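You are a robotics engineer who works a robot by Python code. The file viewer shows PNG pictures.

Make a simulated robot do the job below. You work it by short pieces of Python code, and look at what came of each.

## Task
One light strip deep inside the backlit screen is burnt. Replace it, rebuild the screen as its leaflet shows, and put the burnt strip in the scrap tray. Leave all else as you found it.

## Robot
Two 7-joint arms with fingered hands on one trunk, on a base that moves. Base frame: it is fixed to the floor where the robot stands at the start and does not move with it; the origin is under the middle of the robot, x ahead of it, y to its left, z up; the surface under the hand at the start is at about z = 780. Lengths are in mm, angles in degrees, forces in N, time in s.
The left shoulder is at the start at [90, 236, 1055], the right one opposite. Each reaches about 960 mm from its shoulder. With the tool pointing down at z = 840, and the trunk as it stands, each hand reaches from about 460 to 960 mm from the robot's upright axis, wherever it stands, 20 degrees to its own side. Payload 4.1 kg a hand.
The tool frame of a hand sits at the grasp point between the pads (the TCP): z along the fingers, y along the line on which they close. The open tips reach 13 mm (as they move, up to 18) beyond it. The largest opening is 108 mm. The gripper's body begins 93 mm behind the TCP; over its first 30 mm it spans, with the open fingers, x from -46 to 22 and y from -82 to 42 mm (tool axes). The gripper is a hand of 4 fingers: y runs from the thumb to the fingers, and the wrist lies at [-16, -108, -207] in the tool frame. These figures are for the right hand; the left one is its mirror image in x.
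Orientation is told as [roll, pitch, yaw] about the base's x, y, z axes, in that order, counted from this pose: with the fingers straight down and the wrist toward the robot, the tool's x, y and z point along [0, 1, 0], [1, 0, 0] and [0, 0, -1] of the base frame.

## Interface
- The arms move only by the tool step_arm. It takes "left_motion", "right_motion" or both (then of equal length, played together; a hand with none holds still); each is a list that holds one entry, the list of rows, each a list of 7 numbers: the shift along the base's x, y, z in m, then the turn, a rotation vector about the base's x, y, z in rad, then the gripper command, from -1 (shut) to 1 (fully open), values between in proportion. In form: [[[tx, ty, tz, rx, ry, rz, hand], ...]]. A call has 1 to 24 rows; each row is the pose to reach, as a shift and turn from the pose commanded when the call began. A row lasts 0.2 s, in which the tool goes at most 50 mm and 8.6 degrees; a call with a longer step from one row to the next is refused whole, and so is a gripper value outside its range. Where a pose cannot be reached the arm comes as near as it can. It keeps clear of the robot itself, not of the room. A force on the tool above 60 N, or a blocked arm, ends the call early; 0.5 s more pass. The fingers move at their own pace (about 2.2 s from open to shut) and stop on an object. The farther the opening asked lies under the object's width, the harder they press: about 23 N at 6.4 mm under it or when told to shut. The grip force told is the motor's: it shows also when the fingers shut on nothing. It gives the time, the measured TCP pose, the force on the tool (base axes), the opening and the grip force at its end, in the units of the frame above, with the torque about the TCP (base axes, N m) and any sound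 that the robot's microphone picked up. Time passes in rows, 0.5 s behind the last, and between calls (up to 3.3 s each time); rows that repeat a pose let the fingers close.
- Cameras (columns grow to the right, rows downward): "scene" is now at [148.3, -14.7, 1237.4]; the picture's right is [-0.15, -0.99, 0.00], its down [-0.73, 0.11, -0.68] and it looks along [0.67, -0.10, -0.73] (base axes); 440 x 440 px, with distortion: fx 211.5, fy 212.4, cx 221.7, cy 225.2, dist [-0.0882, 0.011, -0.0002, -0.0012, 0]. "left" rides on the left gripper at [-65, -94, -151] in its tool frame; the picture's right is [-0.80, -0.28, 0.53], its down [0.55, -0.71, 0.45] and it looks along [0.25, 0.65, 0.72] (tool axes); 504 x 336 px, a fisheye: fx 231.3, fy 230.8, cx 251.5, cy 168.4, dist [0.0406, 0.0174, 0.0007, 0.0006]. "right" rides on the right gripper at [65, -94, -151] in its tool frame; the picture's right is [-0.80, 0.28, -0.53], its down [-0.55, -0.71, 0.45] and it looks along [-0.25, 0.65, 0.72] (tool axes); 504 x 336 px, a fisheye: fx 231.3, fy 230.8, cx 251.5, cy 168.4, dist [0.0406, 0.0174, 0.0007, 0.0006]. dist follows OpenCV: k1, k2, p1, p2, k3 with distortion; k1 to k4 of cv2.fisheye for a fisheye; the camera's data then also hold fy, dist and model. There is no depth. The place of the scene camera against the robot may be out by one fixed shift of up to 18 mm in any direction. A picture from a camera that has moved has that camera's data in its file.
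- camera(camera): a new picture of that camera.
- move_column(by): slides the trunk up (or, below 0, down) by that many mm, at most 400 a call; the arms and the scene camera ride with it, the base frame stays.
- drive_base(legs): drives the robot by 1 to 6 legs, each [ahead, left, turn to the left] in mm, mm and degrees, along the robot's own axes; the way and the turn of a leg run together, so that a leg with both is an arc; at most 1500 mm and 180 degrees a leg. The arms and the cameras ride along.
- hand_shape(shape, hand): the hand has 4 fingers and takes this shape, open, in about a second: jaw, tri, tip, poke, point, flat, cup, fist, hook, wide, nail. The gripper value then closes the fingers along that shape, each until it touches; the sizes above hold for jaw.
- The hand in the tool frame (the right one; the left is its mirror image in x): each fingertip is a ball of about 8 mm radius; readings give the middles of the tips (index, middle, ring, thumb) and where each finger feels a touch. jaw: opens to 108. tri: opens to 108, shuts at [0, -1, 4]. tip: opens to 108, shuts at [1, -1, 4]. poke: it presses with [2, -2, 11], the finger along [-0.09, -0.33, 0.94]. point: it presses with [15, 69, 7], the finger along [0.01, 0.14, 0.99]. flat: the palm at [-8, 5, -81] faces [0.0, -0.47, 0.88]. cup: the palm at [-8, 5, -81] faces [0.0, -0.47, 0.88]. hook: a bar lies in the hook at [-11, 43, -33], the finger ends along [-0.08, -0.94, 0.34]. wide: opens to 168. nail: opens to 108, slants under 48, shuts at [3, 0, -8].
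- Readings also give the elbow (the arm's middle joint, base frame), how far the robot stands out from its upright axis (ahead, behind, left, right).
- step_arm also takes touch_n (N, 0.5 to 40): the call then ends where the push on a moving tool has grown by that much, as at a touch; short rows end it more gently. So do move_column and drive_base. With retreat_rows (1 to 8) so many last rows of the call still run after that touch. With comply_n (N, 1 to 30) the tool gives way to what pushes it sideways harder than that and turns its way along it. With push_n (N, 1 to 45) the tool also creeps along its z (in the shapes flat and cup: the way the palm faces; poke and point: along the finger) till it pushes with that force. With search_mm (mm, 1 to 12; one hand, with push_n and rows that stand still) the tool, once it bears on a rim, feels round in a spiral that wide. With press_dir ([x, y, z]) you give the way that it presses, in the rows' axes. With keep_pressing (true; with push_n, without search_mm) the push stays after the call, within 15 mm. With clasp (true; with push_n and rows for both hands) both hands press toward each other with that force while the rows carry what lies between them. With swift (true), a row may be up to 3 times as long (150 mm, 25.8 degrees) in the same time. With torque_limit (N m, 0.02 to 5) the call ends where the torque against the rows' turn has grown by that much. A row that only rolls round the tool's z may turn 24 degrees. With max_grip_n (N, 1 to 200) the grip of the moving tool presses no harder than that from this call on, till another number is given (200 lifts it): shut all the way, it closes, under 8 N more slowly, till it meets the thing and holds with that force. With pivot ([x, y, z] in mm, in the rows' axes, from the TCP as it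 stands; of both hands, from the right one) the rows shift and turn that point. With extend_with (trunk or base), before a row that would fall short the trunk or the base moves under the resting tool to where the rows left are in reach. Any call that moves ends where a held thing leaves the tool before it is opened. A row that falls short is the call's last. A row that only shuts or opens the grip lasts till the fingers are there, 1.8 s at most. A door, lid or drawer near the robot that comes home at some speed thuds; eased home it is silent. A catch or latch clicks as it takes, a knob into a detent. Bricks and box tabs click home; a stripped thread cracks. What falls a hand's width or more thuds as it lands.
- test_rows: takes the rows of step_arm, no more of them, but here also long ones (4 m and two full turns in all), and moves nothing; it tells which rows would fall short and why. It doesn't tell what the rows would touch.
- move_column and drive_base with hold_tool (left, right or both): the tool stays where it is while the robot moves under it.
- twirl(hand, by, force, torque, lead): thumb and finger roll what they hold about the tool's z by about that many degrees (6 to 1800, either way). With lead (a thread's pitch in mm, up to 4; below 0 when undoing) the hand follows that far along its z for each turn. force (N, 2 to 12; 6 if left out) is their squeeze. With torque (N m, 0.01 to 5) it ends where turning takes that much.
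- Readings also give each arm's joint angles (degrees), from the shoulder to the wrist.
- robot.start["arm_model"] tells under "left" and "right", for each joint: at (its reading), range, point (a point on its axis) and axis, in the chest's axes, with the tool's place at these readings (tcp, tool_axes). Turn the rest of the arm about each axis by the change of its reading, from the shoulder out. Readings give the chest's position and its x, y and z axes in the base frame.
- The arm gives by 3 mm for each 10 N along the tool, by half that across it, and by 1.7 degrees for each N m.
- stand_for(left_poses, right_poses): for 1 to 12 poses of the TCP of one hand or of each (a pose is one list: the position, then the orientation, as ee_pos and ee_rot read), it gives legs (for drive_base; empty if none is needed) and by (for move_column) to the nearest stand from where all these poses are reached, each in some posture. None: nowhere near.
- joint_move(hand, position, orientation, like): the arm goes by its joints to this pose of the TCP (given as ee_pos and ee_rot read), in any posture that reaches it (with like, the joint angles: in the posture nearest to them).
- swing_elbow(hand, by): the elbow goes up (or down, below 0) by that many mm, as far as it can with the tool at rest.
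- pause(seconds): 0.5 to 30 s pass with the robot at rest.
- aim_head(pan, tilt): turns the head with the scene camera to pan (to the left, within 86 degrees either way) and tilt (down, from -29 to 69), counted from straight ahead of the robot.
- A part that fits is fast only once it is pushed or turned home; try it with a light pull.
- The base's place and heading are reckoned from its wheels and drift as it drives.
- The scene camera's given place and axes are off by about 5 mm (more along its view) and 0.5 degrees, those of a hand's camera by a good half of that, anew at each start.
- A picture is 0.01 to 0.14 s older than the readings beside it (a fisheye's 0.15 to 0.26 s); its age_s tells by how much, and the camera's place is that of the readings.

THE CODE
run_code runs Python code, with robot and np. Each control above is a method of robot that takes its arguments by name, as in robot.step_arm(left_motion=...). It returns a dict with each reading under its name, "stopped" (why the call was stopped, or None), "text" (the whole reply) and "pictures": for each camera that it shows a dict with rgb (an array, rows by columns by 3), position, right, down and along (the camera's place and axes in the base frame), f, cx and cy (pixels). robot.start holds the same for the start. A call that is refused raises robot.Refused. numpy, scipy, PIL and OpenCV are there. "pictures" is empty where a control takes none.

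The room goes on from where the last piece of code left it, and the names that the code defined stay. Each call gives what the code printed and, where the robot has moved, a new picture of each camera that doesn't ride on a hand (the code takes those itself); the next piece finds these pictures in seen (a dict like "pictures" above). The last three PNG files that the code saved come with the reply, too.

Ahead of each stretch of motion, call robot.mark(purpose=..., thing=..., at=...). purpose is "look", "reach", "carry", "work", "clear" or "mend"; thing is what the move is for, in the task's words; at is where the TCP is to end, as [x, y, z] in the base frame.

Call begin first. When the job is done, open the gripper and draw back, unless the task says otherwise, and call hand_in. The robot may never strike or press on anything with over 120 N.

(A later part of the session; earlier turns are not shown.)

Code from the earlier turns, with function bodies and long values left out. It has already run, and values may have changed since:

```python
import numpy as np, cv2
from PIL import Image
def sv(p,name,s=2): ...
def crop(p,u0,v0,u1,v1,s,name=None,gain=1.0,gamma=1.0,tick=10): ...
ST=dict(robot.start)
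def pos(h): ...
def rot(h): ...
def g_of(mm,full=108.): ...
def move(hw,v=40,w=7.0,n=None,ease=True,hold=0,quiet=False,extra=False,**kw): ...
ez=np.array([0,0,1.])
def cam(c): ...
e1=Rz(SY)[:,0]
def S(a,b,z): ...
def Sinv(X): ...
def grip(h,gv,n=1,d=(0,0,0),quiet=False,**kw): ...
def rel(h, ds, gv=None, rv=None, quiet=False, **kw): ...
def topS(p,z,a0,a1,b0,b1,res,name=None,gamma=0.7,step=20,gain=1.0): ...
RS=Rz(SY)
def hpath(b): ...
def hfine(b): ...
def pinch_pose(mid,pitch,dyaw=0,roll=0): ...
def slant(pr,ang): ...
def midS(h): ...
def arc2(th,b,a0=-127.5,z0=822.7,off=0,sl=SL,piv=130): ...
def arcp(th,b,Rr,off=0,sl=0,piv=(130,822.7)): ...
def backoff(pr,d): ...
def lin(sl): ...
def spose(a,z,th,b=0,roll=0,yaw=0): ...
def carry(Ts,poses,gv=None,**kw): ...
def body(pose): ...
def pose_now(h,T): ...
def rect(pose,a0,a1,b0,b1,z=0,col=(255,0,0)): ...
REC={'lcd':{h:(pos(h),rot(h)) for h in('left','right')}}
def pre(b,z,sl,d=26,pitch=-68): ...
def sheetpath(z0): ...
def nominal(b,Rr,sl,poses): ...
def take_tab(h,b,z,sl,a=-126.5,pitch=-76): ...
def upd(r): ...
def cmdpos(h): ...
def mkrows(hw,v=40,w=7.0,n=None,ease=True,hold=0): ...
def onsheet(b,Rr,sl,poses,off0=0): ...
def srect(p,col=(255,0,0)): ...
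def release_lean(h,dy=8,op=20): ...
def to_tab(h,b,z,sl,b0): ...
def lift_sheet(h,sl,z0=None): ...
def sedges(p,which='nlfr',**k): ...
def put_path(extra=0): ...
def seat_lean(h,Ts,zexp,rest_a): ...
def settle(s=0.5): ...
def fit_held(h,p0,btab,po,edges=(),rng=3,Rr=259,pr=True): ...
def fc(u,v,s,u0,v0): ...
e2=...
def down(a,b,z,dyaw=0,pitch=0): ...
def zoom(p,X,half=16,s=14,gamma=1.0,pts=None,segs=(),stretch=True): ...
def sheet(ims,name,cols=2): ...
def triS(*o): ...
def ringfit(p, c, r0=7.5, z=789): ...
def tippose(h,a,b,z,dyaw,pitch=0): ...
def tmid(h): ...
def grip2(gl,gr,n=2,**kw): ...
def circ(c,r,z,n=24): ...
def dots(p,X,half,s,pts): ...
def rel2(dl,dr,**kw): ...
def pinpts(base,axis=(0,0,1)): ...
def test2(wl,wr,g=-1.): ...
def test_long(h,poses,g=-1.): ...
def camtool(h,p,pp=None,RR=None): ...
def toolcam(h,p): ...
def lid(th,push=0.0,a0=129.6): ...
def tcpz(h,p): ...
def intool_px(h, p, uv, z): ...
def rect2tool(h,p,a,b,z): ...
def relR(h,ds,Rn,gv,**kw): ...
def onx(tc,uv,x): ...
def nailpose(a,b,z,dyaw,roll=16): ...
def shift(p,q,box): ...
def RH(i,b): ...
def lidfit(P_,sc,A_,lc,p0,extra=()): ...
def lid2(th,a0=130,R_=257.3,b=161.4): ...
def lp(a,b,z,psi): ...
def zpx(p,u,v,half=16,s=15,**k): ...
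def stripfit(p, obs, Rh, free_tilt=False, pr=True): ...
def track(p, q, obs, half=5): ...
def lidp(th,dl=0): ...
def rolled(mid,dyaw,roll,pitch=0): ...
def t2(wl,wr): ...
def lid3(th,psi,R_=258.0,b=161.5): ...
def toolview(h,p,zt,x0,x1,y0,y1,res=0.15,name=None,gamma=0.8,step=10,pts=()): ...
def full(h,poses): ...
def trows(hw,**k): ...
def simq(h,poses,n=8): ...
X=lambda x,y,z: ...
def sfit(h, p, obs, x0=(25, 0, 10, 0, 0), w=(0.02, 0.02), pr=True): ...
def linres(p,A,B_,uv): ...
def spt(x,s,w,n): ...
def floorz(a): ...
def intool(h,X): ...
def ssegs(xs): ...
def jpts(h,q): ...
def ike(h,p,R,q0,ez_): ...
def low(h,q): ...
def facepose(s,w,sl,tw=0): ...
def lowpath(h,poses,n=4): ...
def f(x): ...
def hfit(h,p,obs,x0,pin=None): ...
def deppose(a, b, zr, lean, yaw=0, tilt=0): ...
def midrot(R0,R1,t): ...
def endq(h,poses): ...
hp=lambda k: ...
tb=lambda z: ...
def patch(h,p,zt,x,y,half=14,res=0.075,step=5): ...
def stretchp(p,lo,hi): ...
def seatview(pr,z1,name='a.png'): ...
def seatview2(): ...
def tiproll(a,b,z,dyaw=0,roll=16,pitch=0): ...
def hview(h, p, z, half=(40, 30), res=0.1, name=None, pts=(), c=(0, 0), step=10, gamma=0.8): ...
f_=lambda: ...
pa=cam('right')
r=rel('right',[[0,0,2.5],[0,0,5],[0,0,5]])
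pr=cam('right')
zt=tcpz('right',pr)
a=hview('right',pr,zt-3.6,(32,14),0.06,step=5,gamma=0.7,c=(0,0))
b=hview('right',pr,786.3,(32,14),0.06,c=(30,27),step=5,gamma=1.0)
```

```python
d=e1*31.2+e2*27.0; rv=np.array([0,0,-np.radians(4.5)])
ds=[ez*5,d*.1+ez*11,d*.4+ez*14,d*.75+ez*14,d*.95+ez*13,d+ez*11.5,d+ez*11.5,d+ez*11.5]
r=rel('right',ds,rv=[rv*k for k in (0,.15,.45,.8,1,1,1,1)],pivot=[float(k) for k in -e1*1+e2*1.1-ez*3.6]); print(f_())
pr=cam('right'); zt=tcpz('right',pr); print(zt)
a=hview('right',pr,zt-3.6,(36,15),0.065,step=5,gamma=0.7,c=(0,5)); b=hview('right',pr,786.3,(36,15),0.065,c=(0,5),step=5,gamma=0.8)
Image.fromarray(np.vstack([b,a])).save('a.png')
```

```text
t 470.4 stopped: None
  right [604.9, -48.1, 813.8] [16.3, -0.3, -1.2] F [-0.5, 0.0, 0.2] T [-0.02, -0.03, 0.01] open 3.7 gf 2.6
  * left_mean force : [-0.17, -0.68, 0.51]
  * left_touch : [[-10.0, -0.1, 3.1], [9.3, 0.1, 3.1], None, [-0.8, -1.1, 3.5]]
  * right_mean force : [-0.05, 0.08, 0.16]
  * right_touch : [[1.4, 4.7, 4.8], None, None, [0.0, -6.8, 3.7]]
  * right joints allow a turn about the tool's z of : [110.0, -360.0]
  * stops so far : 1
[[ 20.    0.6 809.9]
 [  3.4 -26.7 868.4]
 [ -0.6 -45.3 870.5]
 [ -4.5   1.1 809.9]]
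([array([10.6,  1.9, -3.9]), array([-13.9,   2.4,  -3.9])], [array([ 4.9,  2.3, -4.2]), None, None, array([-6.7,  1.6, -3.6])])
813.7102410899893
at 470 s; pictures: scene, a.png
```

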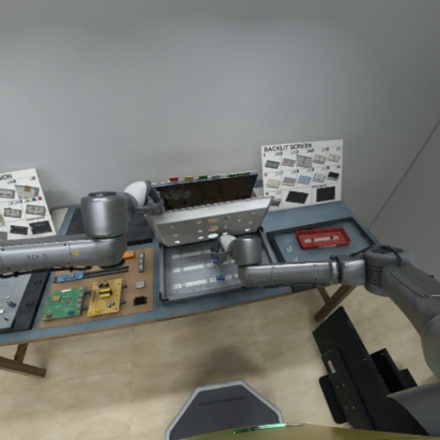

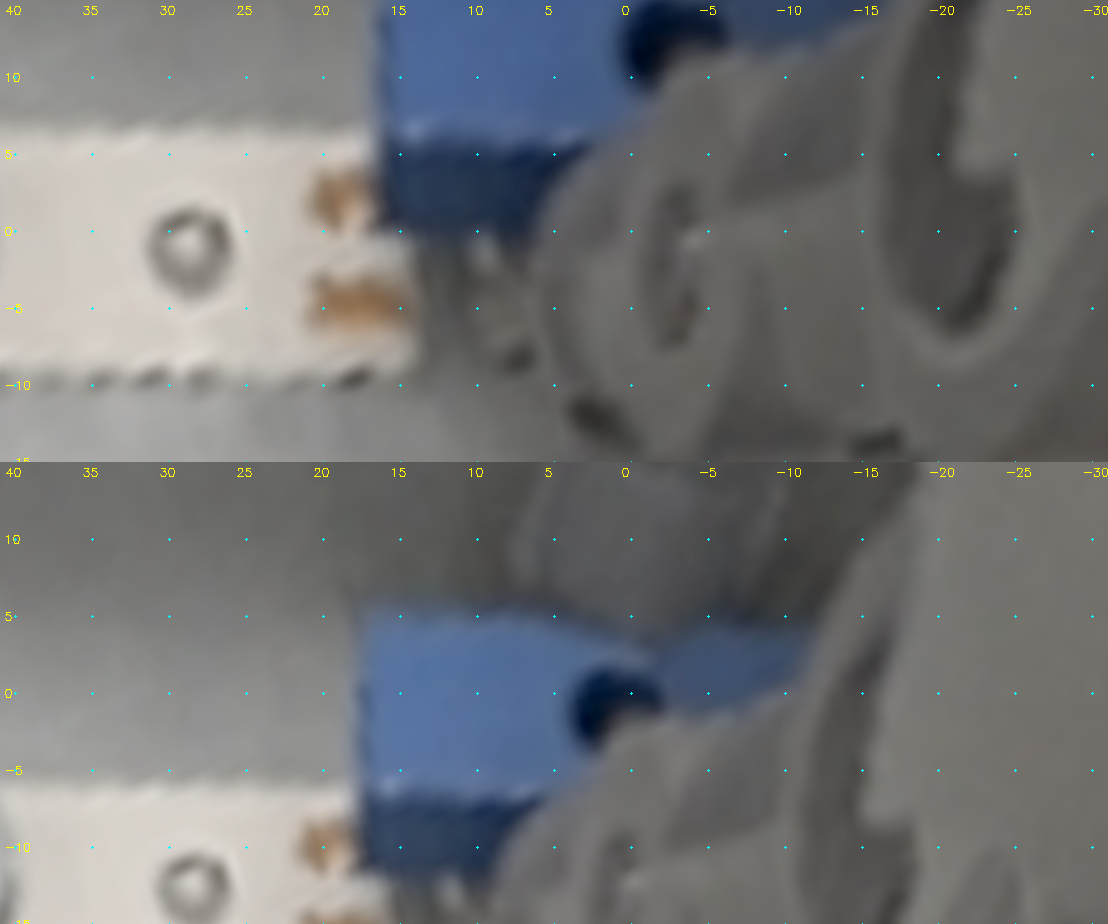

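```python
d=-e1*0.5+e2*0.6
ds=[d-ez*k for k in (2,4.5,7,9.5,11.5,13,14,14.5,14.5,14.5)]
r=rel('right',ds,touch_n=3); print(f_()); print(r['text'][-300:])
pr=cam('right'); zt=tcpz('right',pr); print(zt)
a=hview('right',pr,796.1,(36,15),0.065,step=5,gamma=0.7,c=(0,5)); b=hview('right',pr,786.3,(36,15),0.065,c=(0,5),step=5,gamma=0.8)
Image.fromarray(np.vstack([b,a])).save('a.png')
```

```text
t 472.0 stopped: stopped in row 6 (right hand): the force on the tool changed by as much as was asked; the commanded pose now lies on the row's line, as far along as the tool got
  right [602.8, -47.6, 803.6] [16.4, -0.4, -1.3] F [2.9, -0.3, -0.9] T [0.0, -0.03, -0.02] open 4.3 gf 4.0
  * left_touch : [[-10.4, 0.0, 2.6], [8.6, 0.1, 3.1], None, [-1.2, -0.8, 3.9]]
  * right_touch : [[1.5, 4.6, 4.9], None, None, [0.4, -7.0, 4.6]]
  * right joints allow a turn about the tool's z of : [110.0, -360.0]
  * stops so far : 1
  * stopped in row 6 (right hand) : the force on the tool changed by as much as was asked; the commanded pose now lies on the row's line, as far along as the tool got
[[ 18.    1.2 799.7]
 [  1.2 -26.1 858.2]
 [ -2.8 -44.7 860.2]
 [ -5.5   1.6 799.2]]
([array([10.6,  1.9, -3.9]), array([-12.8,   2.2,  -4.4])], [array([ 4.8,  2.4, -4.2]), None, None, array([-6.8,  2.3, -4.3])])
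3, 0.7, 1295.2]
chest axes: [[1.0, 0.0, -0.0042], [0.0, 1.0, -0.0002], [0.0042, 0.0002, 1.0]]
head pan, tilt: [-8.5, 46.9]
stops so far: 1
stopped in row 6 (right hand): the force on the tool changed by as much as was asked; the commanded pose now lies on the row's line, as far along as the tool got
804.0758054481232
at 472 s; pictures: scene, a.png
```

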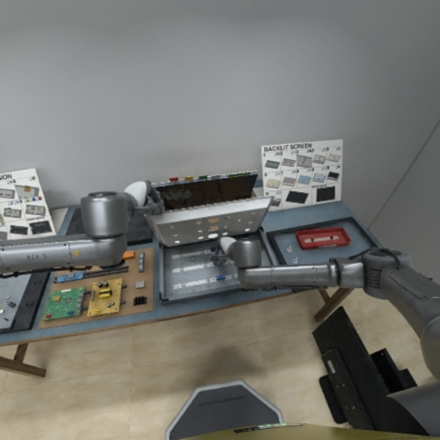

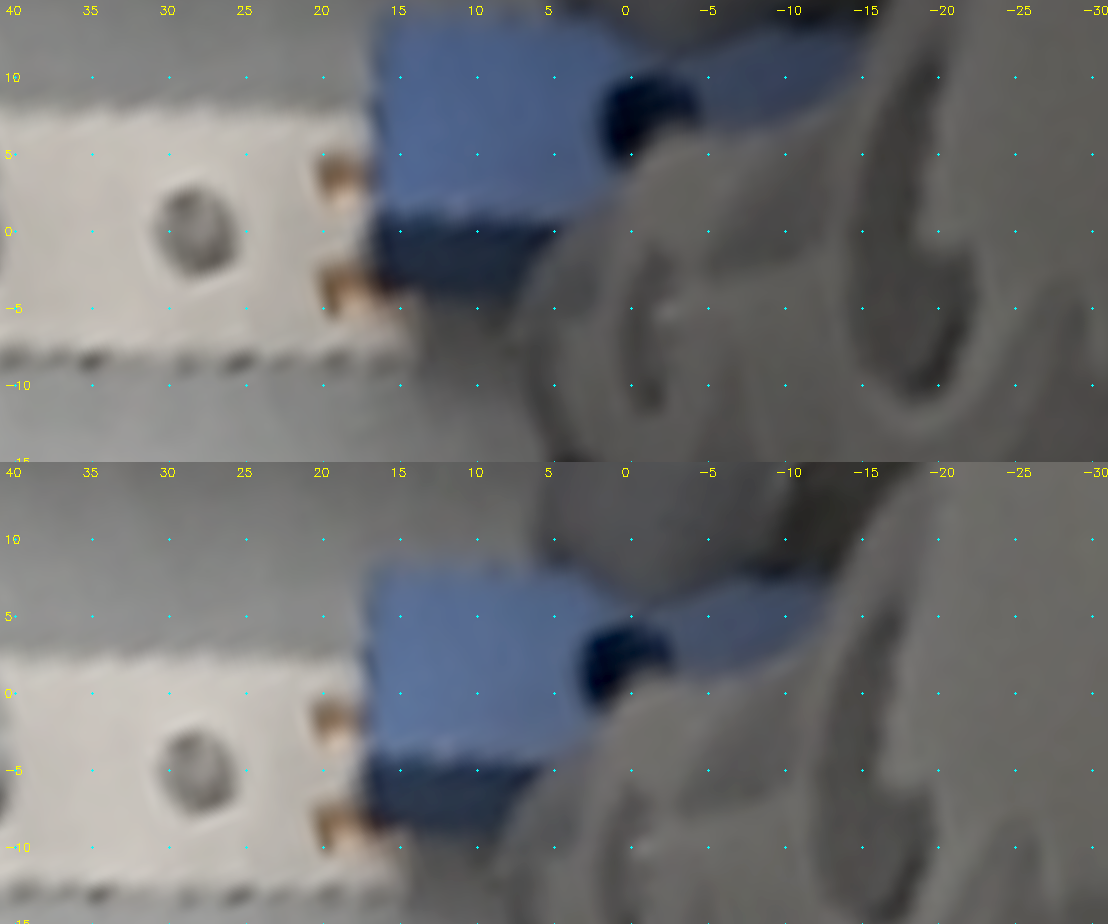

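```python
robot.mark(purpose='work',thing='middle bridge (press home)',at=[float(k) for k in pos('right')-ez*5])
d=e1*0.9
ds=[d-ez*k for k in (0.8,2,3.2,4.4,5.2,5.2,5.2,5.2)]
r=rel('right',ds,max_grip_n=10); print(f_()); print([k for k in r['text'].split('\n') if 'sound' in k or 'click' in k])
pr=cam('right'); zt=tcpz('right',pr); print(zt)
a=hview('right',pr,796.1,(36,15),0.065,step=5,gamma=0.7,c=(0,5)); b=hview('right',pr,786.3,(36,15),0.065,c=(0,5),step=5,gamma=0.8)
Image.fromarray(np.vstack([b,a])).save('a.png')
```

```text
t 474.1 stopped: None
  right [603.6, -47.2, 800.9] [16.3, -0.3, -1.2] F [0.9, 0.4, 1.6] T [-0.02, 0.03, -0.01] open 1.8 gf 4.6
  * left_mean force : [0.04, -0.8, 0.25]
  * left_touch : [[-9.8, 0.4, 3.5], [9.6, -0.1, 1.9], None, [-0.5, -0.8, 2.2]]
  * right_mean force : [0.85, -0.42, 1.48]
  * right_touch : [[1.4, 5.3, 4.9], None, None, [0.4, -7.6, 3.7]]
  * right joints allow a turn about the tool's z of : [120.0, -360.0]
  * stops so far : 1
[[ 18.8   1.6 797. ]
 [  3.  -25.5 856.9]
 [ -1.3 -44.9 859.5]
 [ -5.3   2.4 797.5]]
([array([10.6,  1.9, -3.9]), array([-13.5,   2.7,  -3.4])], [array([ 5.5,  2.3, -4.3]), None, None, array([-7.4,  2. , -3.5])])
[]
801.1102410899894
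at 474 s; pictures: scene, a.png
```

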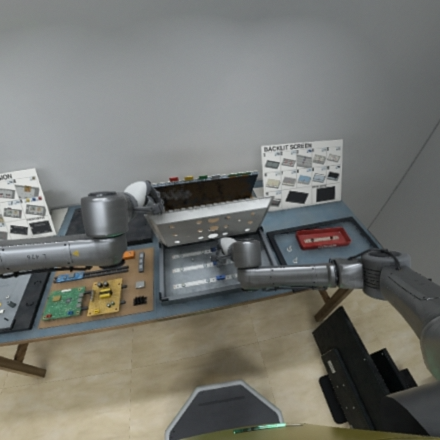

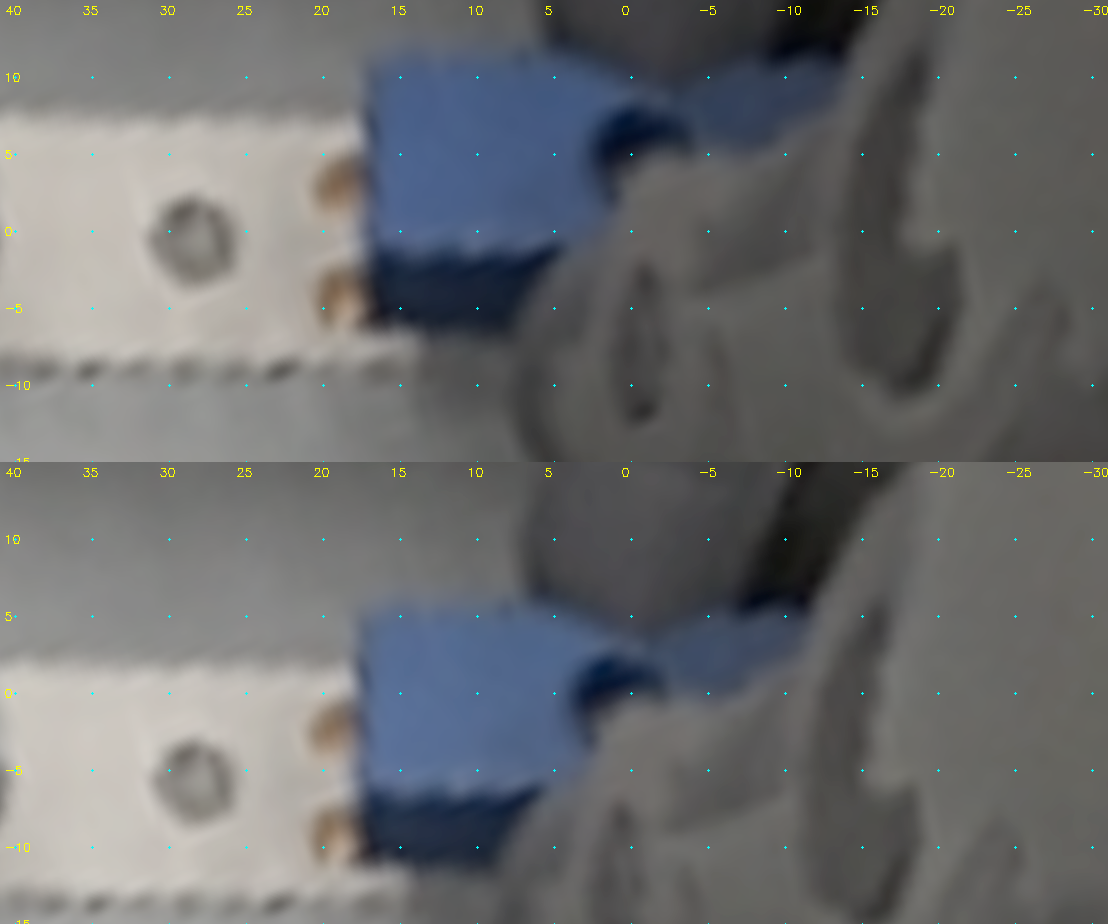

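```python
ds=[-ez*k for k in (1,2,3,3.6,3.6,3.6,3.6)]
r=rel('right',ds,max_grip_n=23); print(f_()); print([k for k in r['text'].split('\n') if 'sound' in k or 'click' in k or 'heard' in k])
pr=cam('right'); zt=tcpz('right',pr); print(zt)
a=hview('right',pr,796.1,(36,15),0.065,step=5,gamma=0.7,c=(0,5)); b=hview('right',pr,786.3,(36,15),0.065,c=(0,5),step=5,gamma=0.8)
Image.fromarray(np.vstack([b,a])).save('a.png')
```

```text
t 476.0 stopped: None
  right [604.6, -49.5, 798.3] [16.3, -0.5, -1.2] F [2.2, -1.2, 3.9] T [0.01, 0.0, 0.01] open 3.0 gf 23.0
  * left_mean force : [0.03, -0.4, 0.66]
  * left_touch : [[-9.7, 0.5, 3.1], [8.5, -0.2, 2.6], None, [-1.0, -0.7, 2.6]]
  * right_mean force : [1.29, -0.69, 4.31]
  * right_touch : [[1.2, 4.8, 4.9], None, None, [1.8, -6.5, 3.6]]
  * right joints allow a turn about the tool's z of : [120.0, -360.0]
  * heard : snap
  * stops so far : 1
[[ 18.4   0.2 794.5]
 [  3.  -28.8 857. ]
 [ -0.2 -48.5 858.9]
 [ -2.7  -0.7 795.3]]
([array([ 9.4,  2.9, -3.8]), array([-11.7,   2. ,  -3. ])], [array([ 5. ,  2.1, -4.3]), None, None, array([-6.2,  3.3, -3. ])])
['heard: snap']
798.7762861661005
at 476 s; pictures: scene, a.png
```

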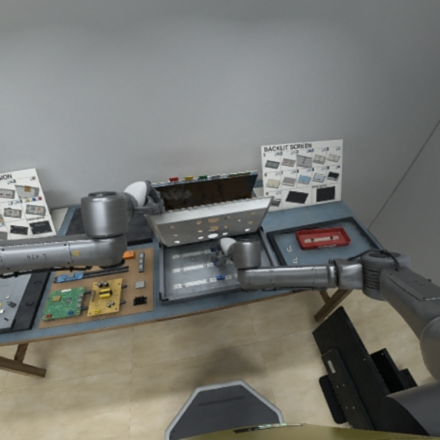

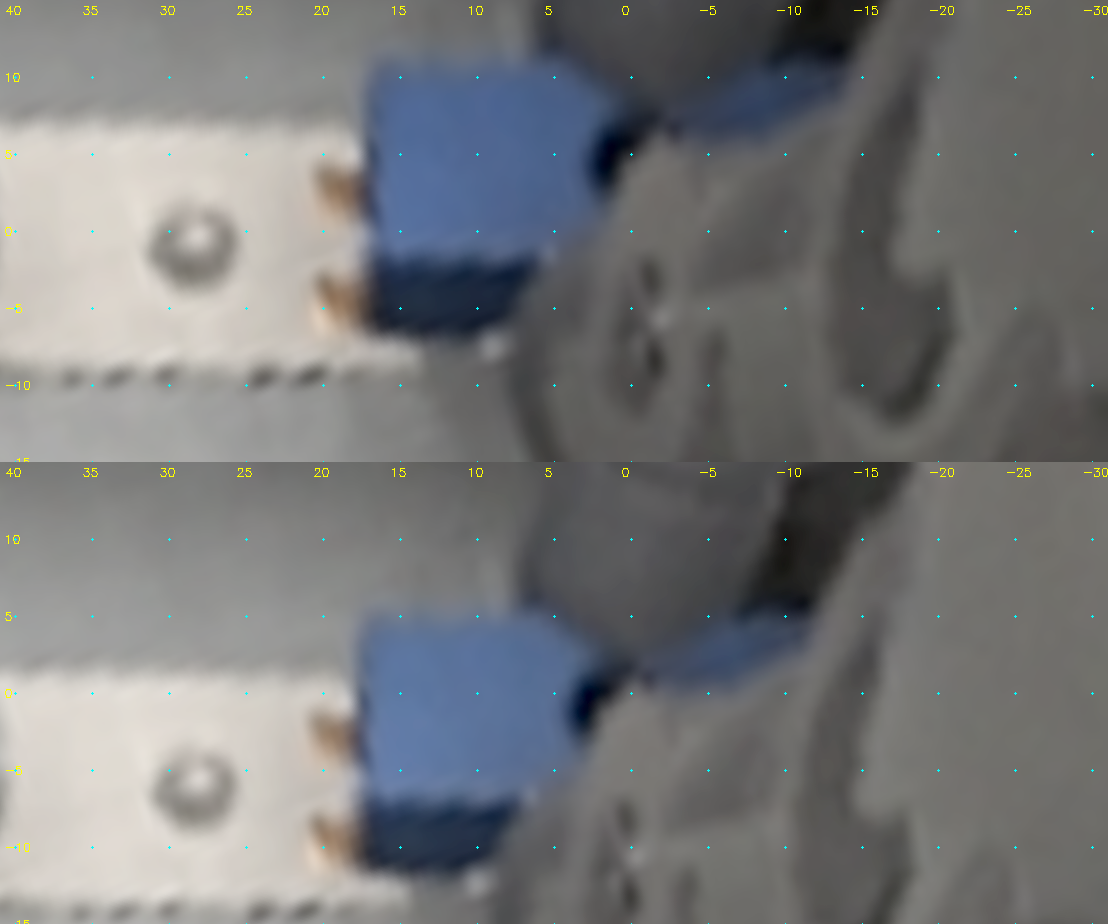

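```python
robot.mark(purpose='work',thing='middle bridge (light pull)',at=[float(k) for k in pos('right')+ez*2])
r=rel('right',[ez*k for k in (1.5,2.8,2.8,2.8,2.8)]); print(f_())
pr=cam('right'); zt=tcpz('right',pr); print(zt)
hview('right',pr,786.3,(36,15),0.065,'a.png',c=(0,5),step=5,gamma=0.8);
```

```text
t 477.5 stopped: None
  right [602.9, -48.8, 799.9] [16.3, -0.4, -1.2] F [2.4, -0.2, 0.7] T [0.0, -0.02, 0.03] open 2.1 gf 23.4
  * left_mean force : [-0.28, -0.54, 0.67]
  * left_touch : [[-10.4, 0.0, 2.7], [8.9, 0.2, 3.1], None, [-0.5, -0.7, 2.7]]
  * right_mean force : [2.79, -0.79, 0.56]
  * right_touch : [[1.6, 5.1, 5.5], None, None, [1.7, -7.4, 4.8]]
  * right joints allow a turn about the tool's z of : [120.0, -360.0]
  * stops so far : 1
[[ 16.7   0.5 795.4]
 [  2.5 -27.9 858.3]
 [ -1.8 -47.7 860.5]
 [ -4.5  -0.3 796. ]]
([array([ 9.4,  2.3, -4.5]), array([-11.9,   1.5,  -3.9])], [array([ 5.4,  2.7, -4.8]), None, None, array([-7.1,  3.6, -4.2])])
799.943139866801
at 477 s; pictures: scene, a.png
```

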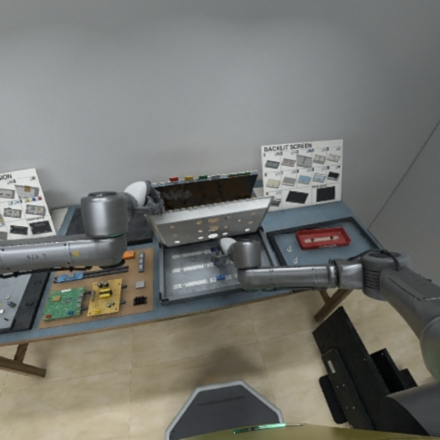

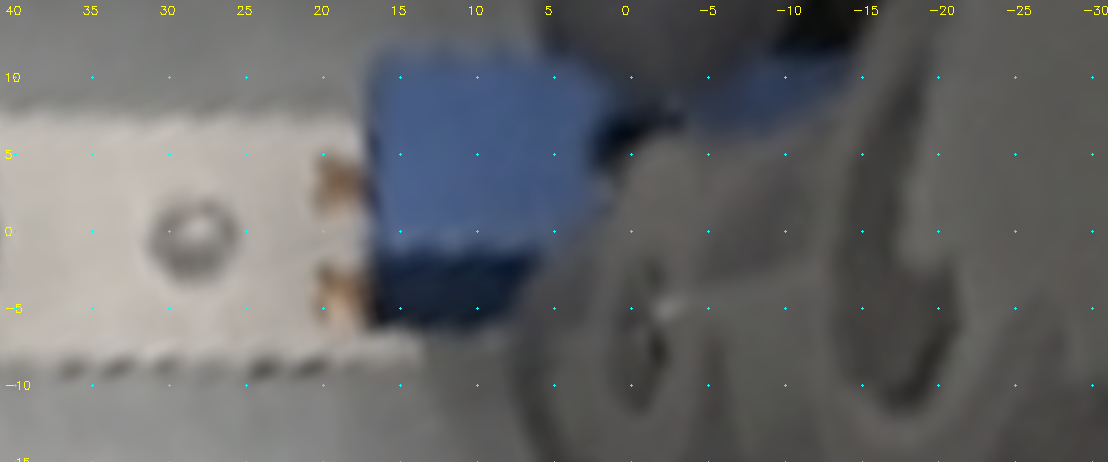

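```python
r=rel('right',[ez*k+e1*0.5 for k in (1.0,1.6,1.6,1.6)]); print(f_())
pr=cam('right'); zt=tcpz('right',pr); print(zt)
hview('right',pr,786.3,(36,15),0.065,'a.png',c=(0,5),step=5,gamma=0.8);
```

```text
t 478.8 stopped: None
  right [603.0, -48.7, 800.2] [16.2, -0.3, -1.2] F [1.6, 0.0, -2.2] T [0.0, -0.09, 0.02] open 2.3 gf 22.5
  * left_mean force : [0.15, -0.18, 0.27]
  * left_touch : [[-10.2, 0.0, 2.6], [9.2, 0.1, 3.9], None, [-1.2, -1.1, 2.0]]
  * right_mean force : [1.45, -0.92, -1.68]
  * right_touch : [[1.4, 5.4, 4.8], None, None, [0.9, -6.6, 4.2]]
  * right joints allow a turn about the tool's z of : [120.0, -360.0]
  * stops so far : 1
[[ 16.8   0.5 795.7]
 [  2.7 -27.7 858.7]
 [ -1.5 -47.5 860.9]
 [ -4.4  -0.2 796.3]]
([array([ 9.3,  2.3, -4.5]), array([-11.9,   1.5,  -3.9])], [array([ 5.6,  2.2, -4.2]), None, None, array([-6.4,  2.6, -3.8])])
800.227824218129
at 479 s; pictures: scene, a.png
```

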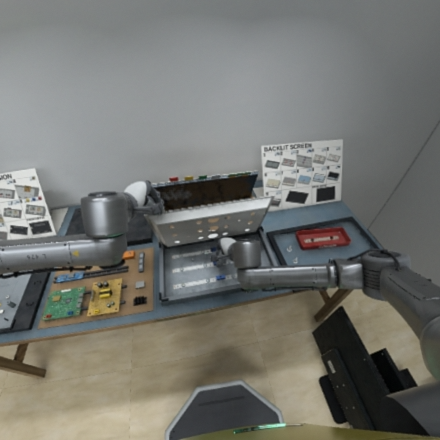

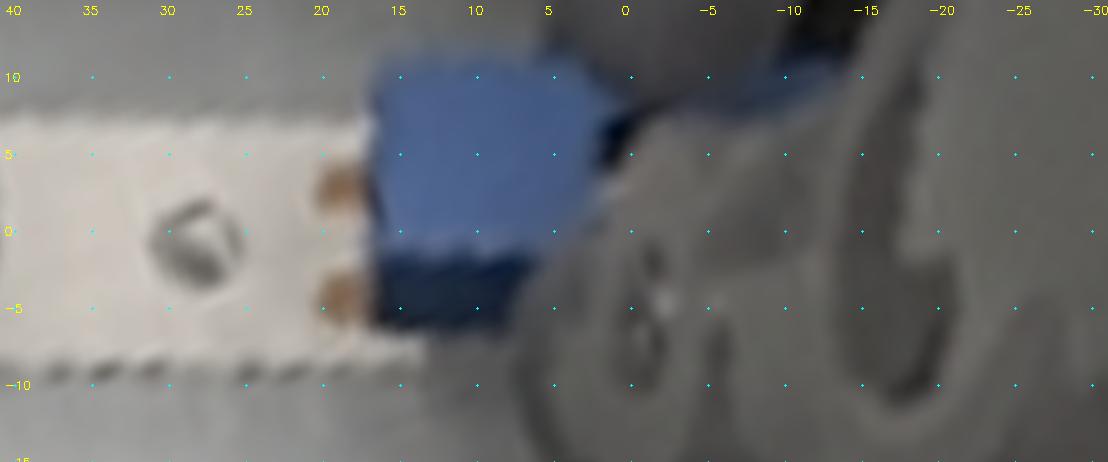

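```python
robot.mark(purpose='clear',thing='middle bridge',at=[float(k) for k in S(17,-302,835)])
r=grip('right',g_of(19),n=1,d=(0,0,-0.5),quiet=True)
pR,RR=pos('right'),rot('right')
wr=[(pR+ez*18,RR,g_of(20)),(*tiproll(0,-90,848,0,10),g_of(22)),(*tiproll(5,-240,850,0,2),g_of(24)),(*tiproll(16,-302,832,0,0),g_of(24))]
robot.mark(purpose='reach',thing='support pin',at=[float(k) for k in wr[-1][0]])
r=move({'right':wr},v=[12,36,42,28],w=7,hold=2)
pr=cam('right'); ps=cam('scene'); sv(pr,'r.png',2); crop(ps,145,215,300,315,7,'s.png',gamma=0.8)
print({k:Sinv(REC[k][0]).round(1) for k in ('pinR','pinL_r','parkR','parkL','white')})
```

```text
t 484.3 stopped: None
  right [631.9, -349.4, 835.1] [0.3, 0.3, 3.3] F [-0.7, -1.1, 0.1] T [0.0, -0.01, 0.01] open 24.4 gf 0.1
  * left_mean force : [-0.3, -0.61, 1.31]
  * left_touch : [[-9.5, 0.3, 2.5], [7.8, -0.4, 3.8], None, [-1.5, -0.8, 2.3]]
  * right_mean force : [0.03, 0.06, 0.07]
  * right joints allow a turn about the tool's z of : [130.0, -360.0]
  * stops so far : 1
{'pinR': array([-25.2, -91.6, 803.4]), 'pinL_r': array([ 41.9,  90.6, 801.8]), 'parkR': array([ -41.9, -300.5,  798.5]), 'parkL': array([  15.8, -304.2,  791.9]), 'white': array([-132.9,  163.4,  815.7])}
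at 484 s; pictures: scene, r.png, s.png
```

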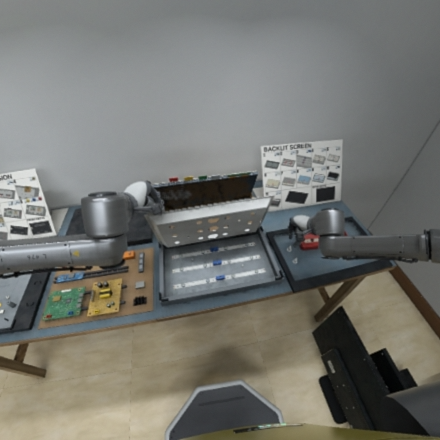

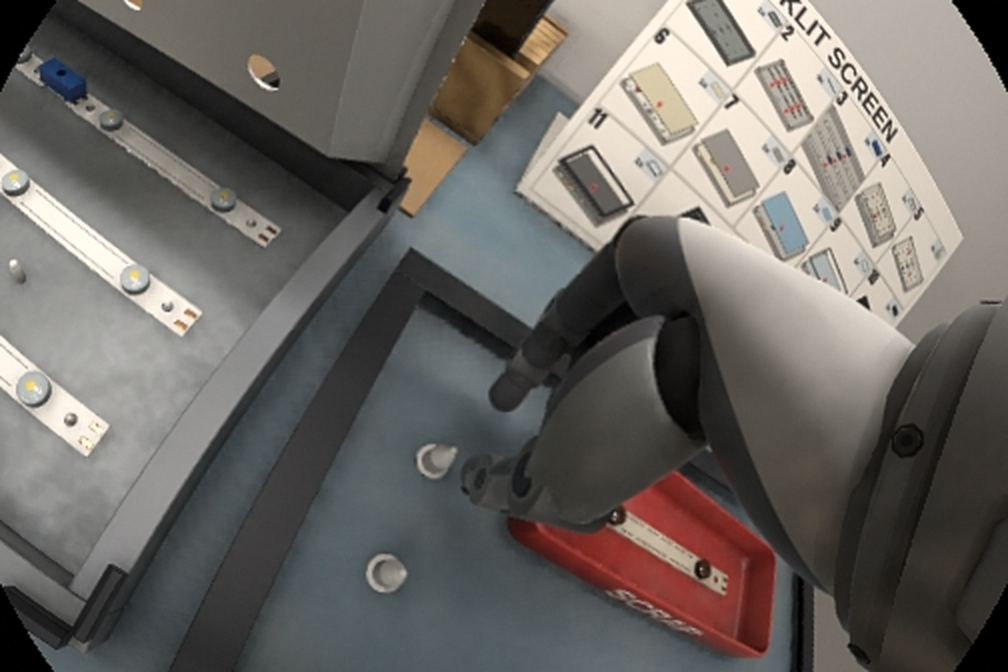

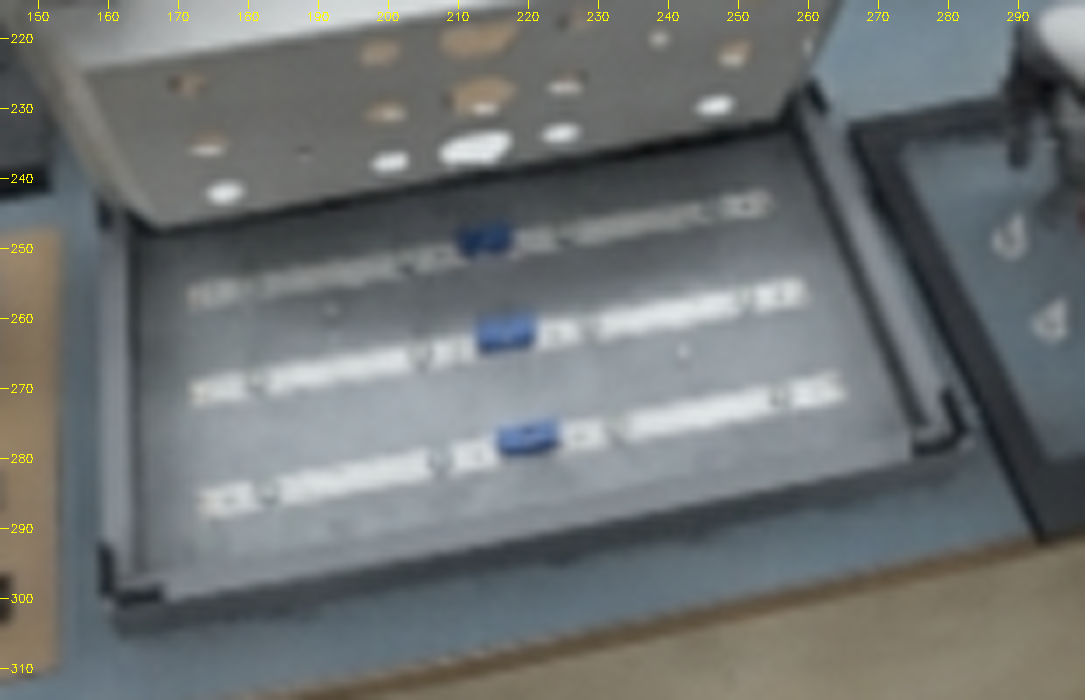

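```python
wl=[lid3(th,0,R_=np.interp(th,[2.5,35,72],[257.8,257.0,256.6]),b=160.8) for th in (66,58,50,40,30,20,12,7,4)]
robot.mark(purpose='carry',thing='reflector (lower it into the chassis)',at=[float(k) for k in lid3(0.3,0,258.4,160.8)[0]])
r=move({'left':wl},v=[26]*6+[22,14,10],w=6.0,hold=2)
pr=cam('right'); ps=cam('scene'); pl=cam('left'); print(midS('left')); sv(pr,'r.png',2); crop(ps,145,215,300,315,7,'s.png',gamma=0.9); sv(pl,'l.png',2)
```

```text
t 488.2 stopped: None
  left [456.2, 106.0, 833.3] [-13.7, -75.0, 3.0] F [-0.8, -0.1, 0.4] T [0.07, -0.11, 0.03] open 0.0 gf 22.8
  * left_mean force : [0.31, -0.21, 0.26]
  * left_touch : [[-9.1, -0.7, 3.2], [8.0, 0.0, 6.2], None, [-1.2, -2.2, 2.7]]
  * right_mean force : [0.3, -0.29, 0.23]
  * left joints allow a turn about the tool's z of : [250.0, -50.0]
  * stops so far : 1
[-127.41  159.75  831.64]
at 488 s; pictures: scene, r.png, s.png, l.png
```

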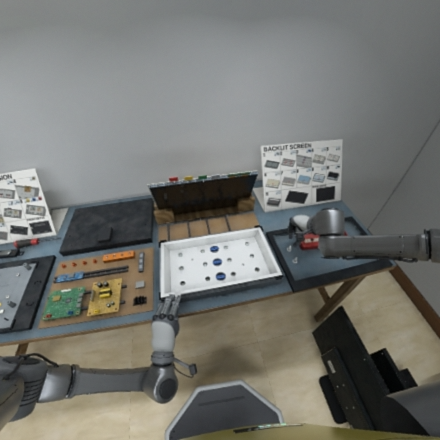

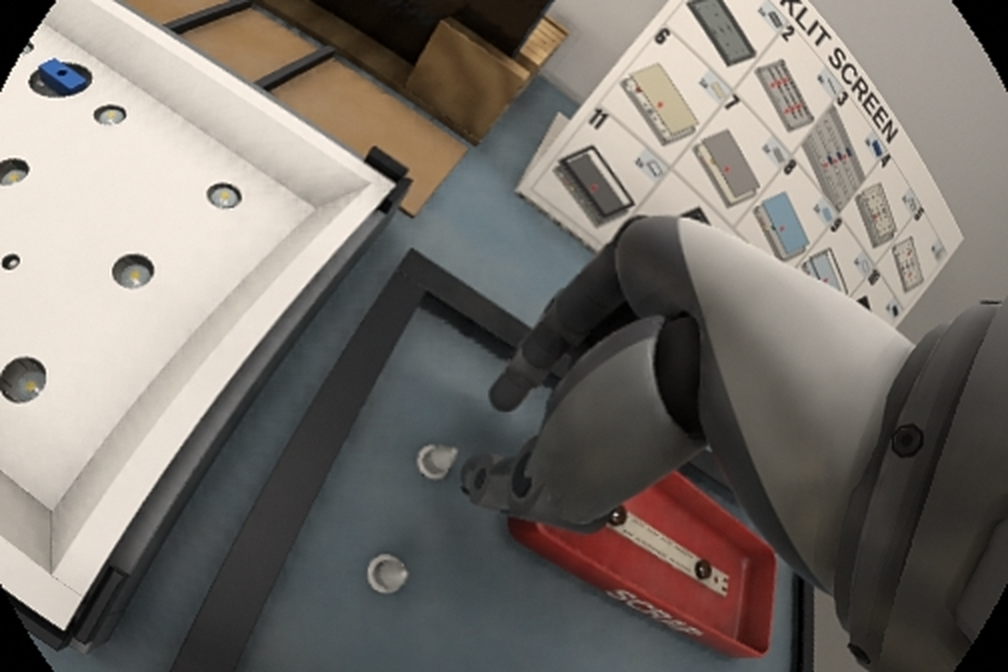

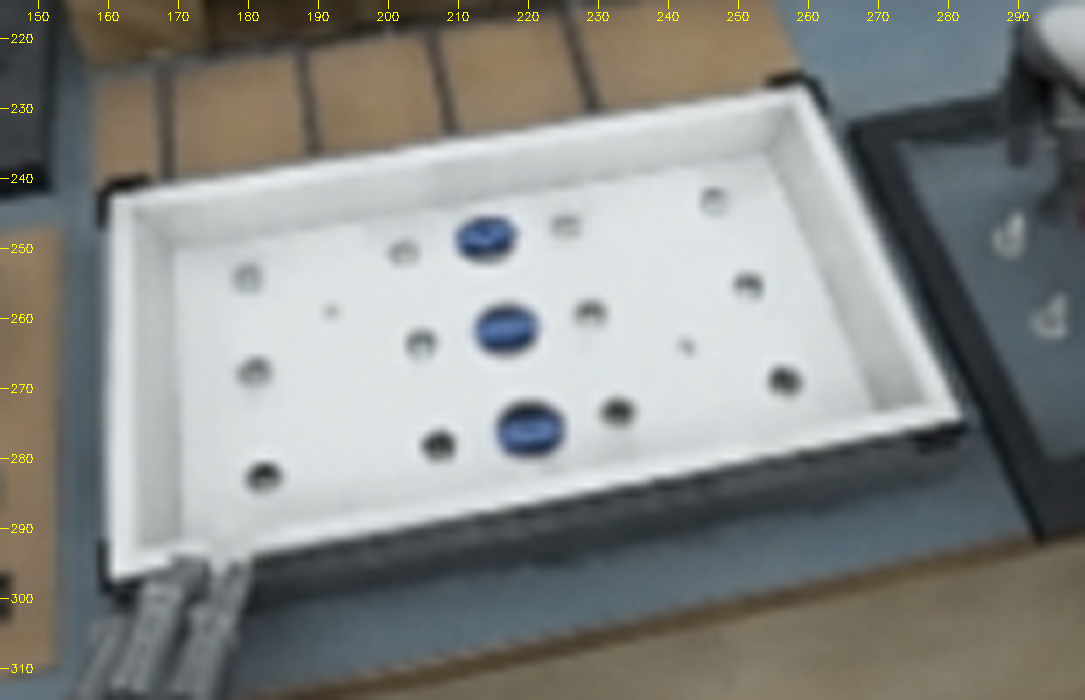

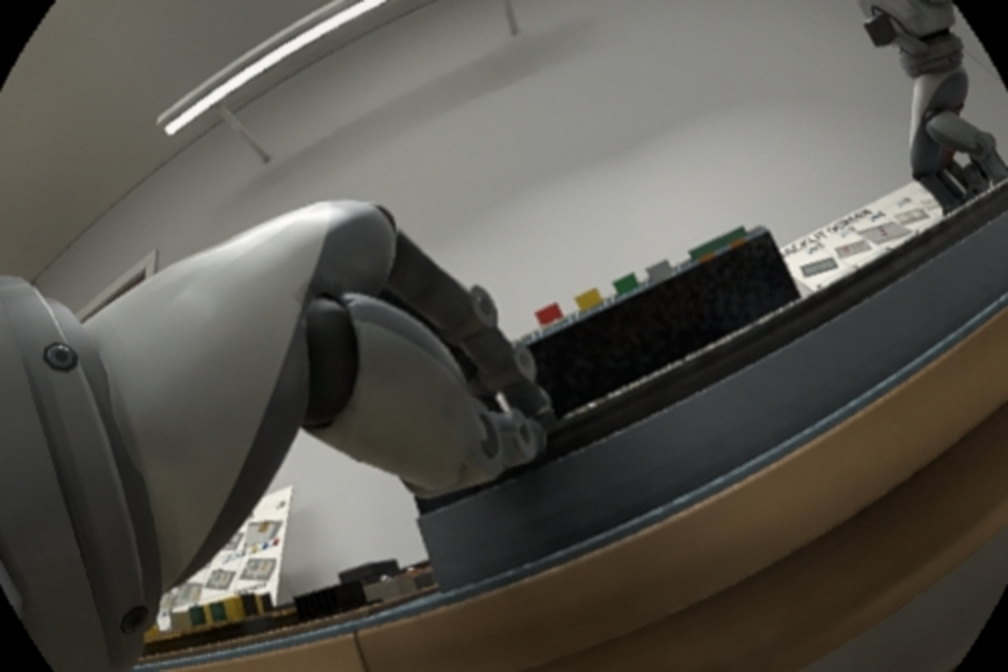

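```python
a=topS(pr,823,-135,-75,-235,-170,0.12,gamma=0.55,step=10); b=topS(pr,814,90,150,-235,-170,0.12,gamma=0.55,step=10)
Image.fromarray(np.hstack([a,b])).save('a.png')
```

```text
at 488 s; pictures: a.png
```

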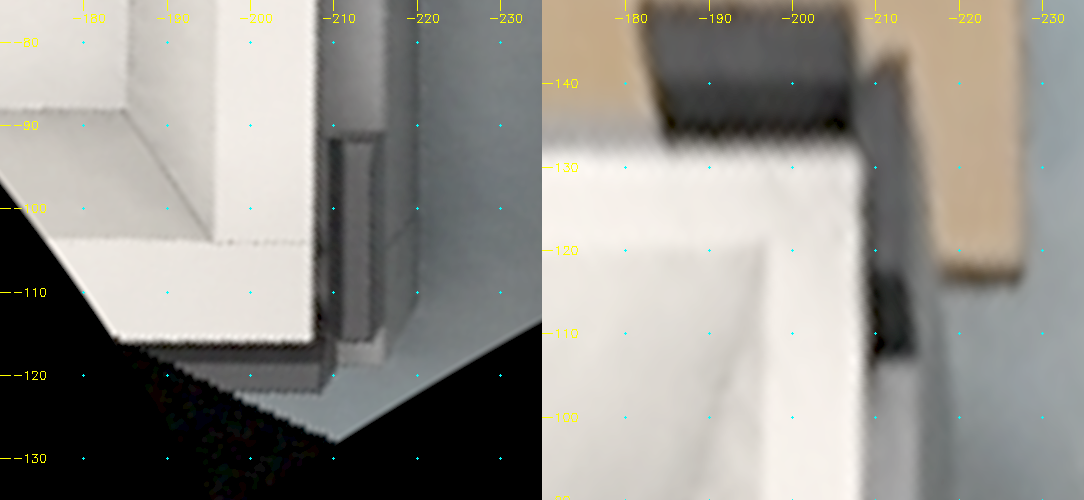

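```python
d=-e1*0.6+e2*0.3
r=rel('left',[d*k/17-ez*k for k in (3,6,9,12,14.5,16,17,17,17)],touch_n=3); print(midS('left'))
pr=cam('right'); ps=cam('scene'); pl=cam('left')
a=topS(pr,813.5,-135,-75,-235,-170,0.12,gamma=0.55,step=10); b=topS(pr,813.5,90,150,-235,-170,0.12,gamma=0.55,step=10)
Image.fromarray(np.hstack([a,b])).save('a.png'); crop(ps,145,215,300,315,7,'s.png',gamma=0.9); crop(pl,200,70,504,260,4,'l.png',gamma=0.6);
```

```text
t 490.4 stopped: stopped in row 8 (left hand): the force on the tool changed by as much as was asked; the commanded pose now lies on the row's line, as far along as the tool got
  left [455.4, 107.7, 816.2] [-12.0, -75.5, 1.5] F [1.0, -0.3, -0.2] T [0.14, -0.15, 0.0] open 0.0 gf 23.0
  * left_touch : [[-8.9, -0.8, 4.5], [12.0, 0.5, 6.8], None, [-0.7, -2.5, 1.4]]
  * left joints allow a turn about the tool's z of : [250.0, -50.0]
  * stops so far : 1
  * stopped in row 8 (left hand) : the force on the tool changed by as much as was asked; the commanded pose now lies on the row's line, as far along as the tool got
[[-128.3  153.5  820.3]
 [-124.8  171.9  819.6]
 [-192.   206.8  828. ]
 [-129.7  161.5  809.4]]
[-128.14  162.15  814.65]
at 490 s; pictures: scene, a.png, s.png, l.png
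```

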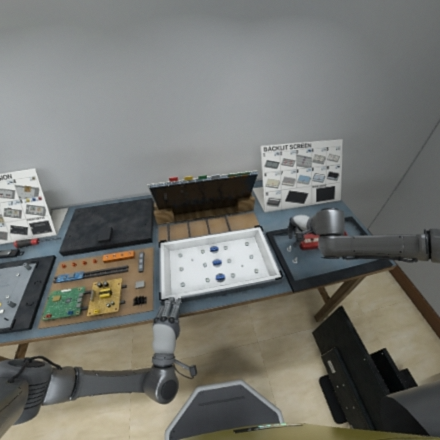

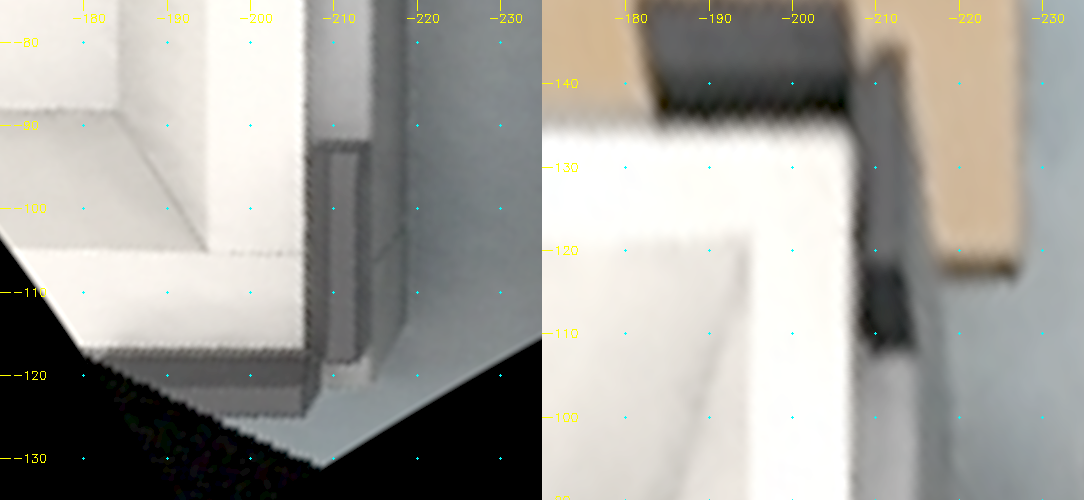

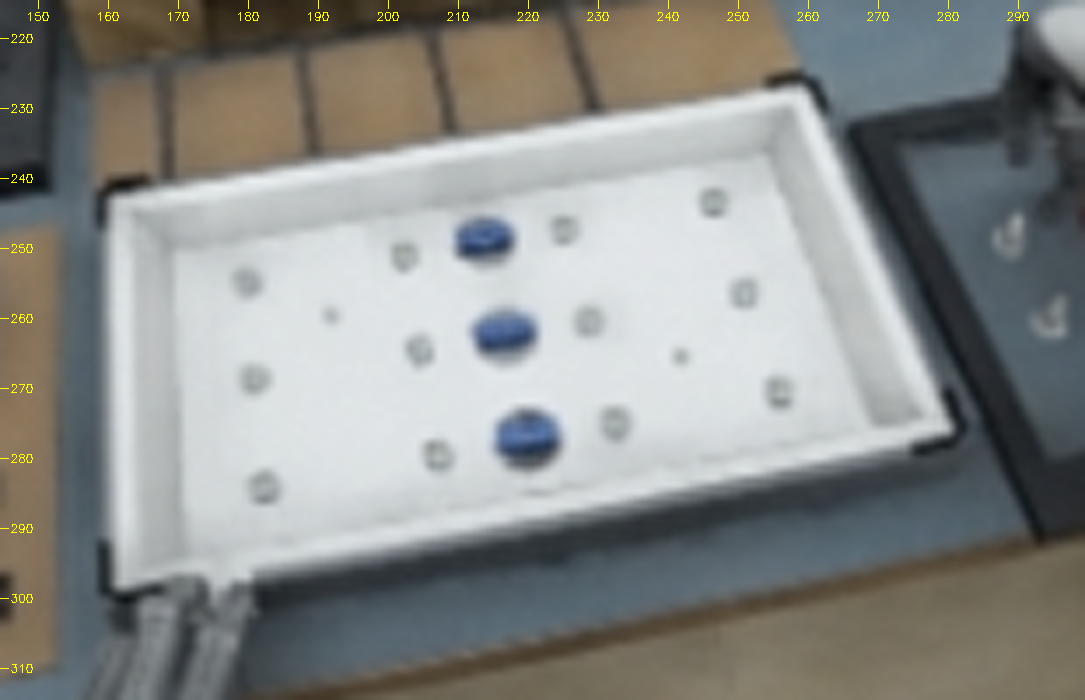

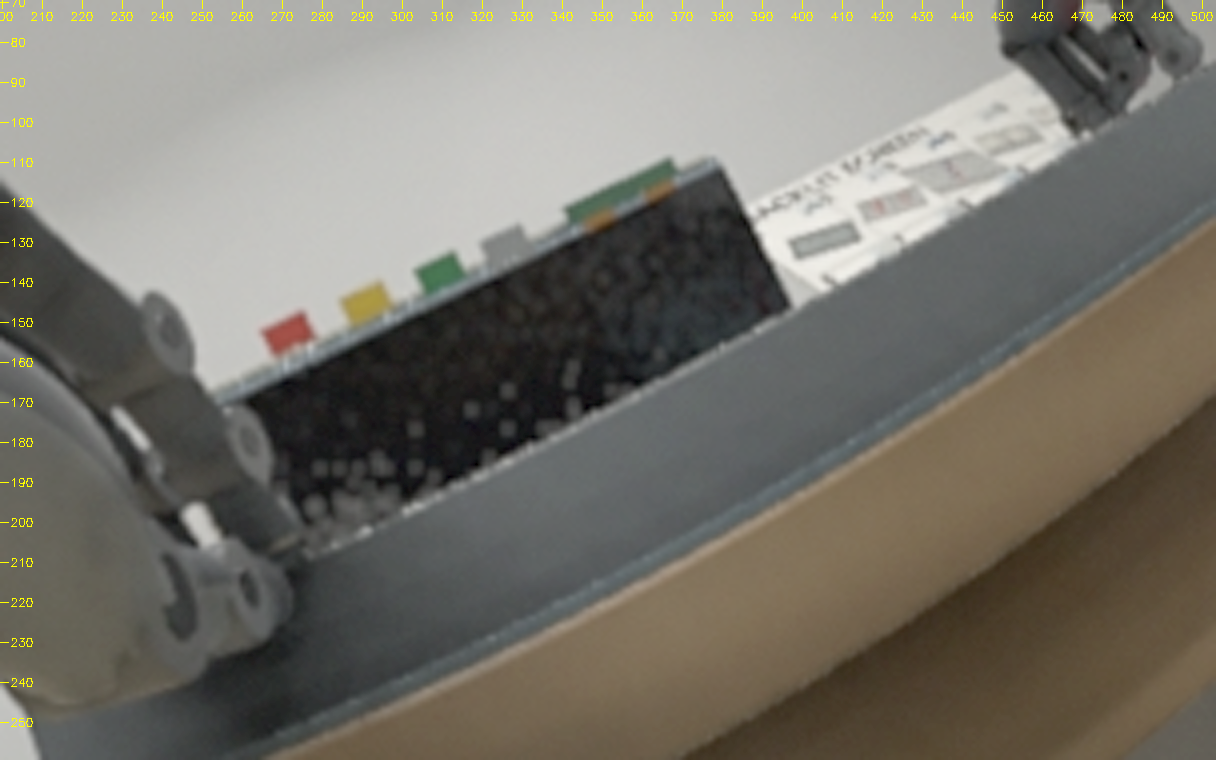

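```python
zt=tcpz('right',pr); T=np.array(ST['right_fingertips']); print(zt,T,[(RS.T@rot('right')@t).round(1) for t in T])
a=hview('right',pr,780.6,(25,25),0.09,step=5,gamma=1.0,c=(0,0),pts=T[[0,3]]); b=hview('right',pr,804.1,(25,25),0.09,step=5,gamma=1.0,c=(0,0))
Image.fromarray(np.hstack([a,b])).save('a.png')
crop(pr,195,205,245,255,12,'b.png');
```

```text
836.3858130644862 [[  1.3  19.1   4.4]
 [ -9.3  -3.3 -50.5]
 [-27.3  -5.9 -59.9]
 [ -0.9 -20.7   2.5]] [array([19.1,  1.3, -4.5]), array([-3.1, -9.6, 50.5]), array([ -5.6, -27.6,  59.8]), array([-20.7,  -0.8,  -2.4])]
at 490 s; pictures: a.png, b.png
```

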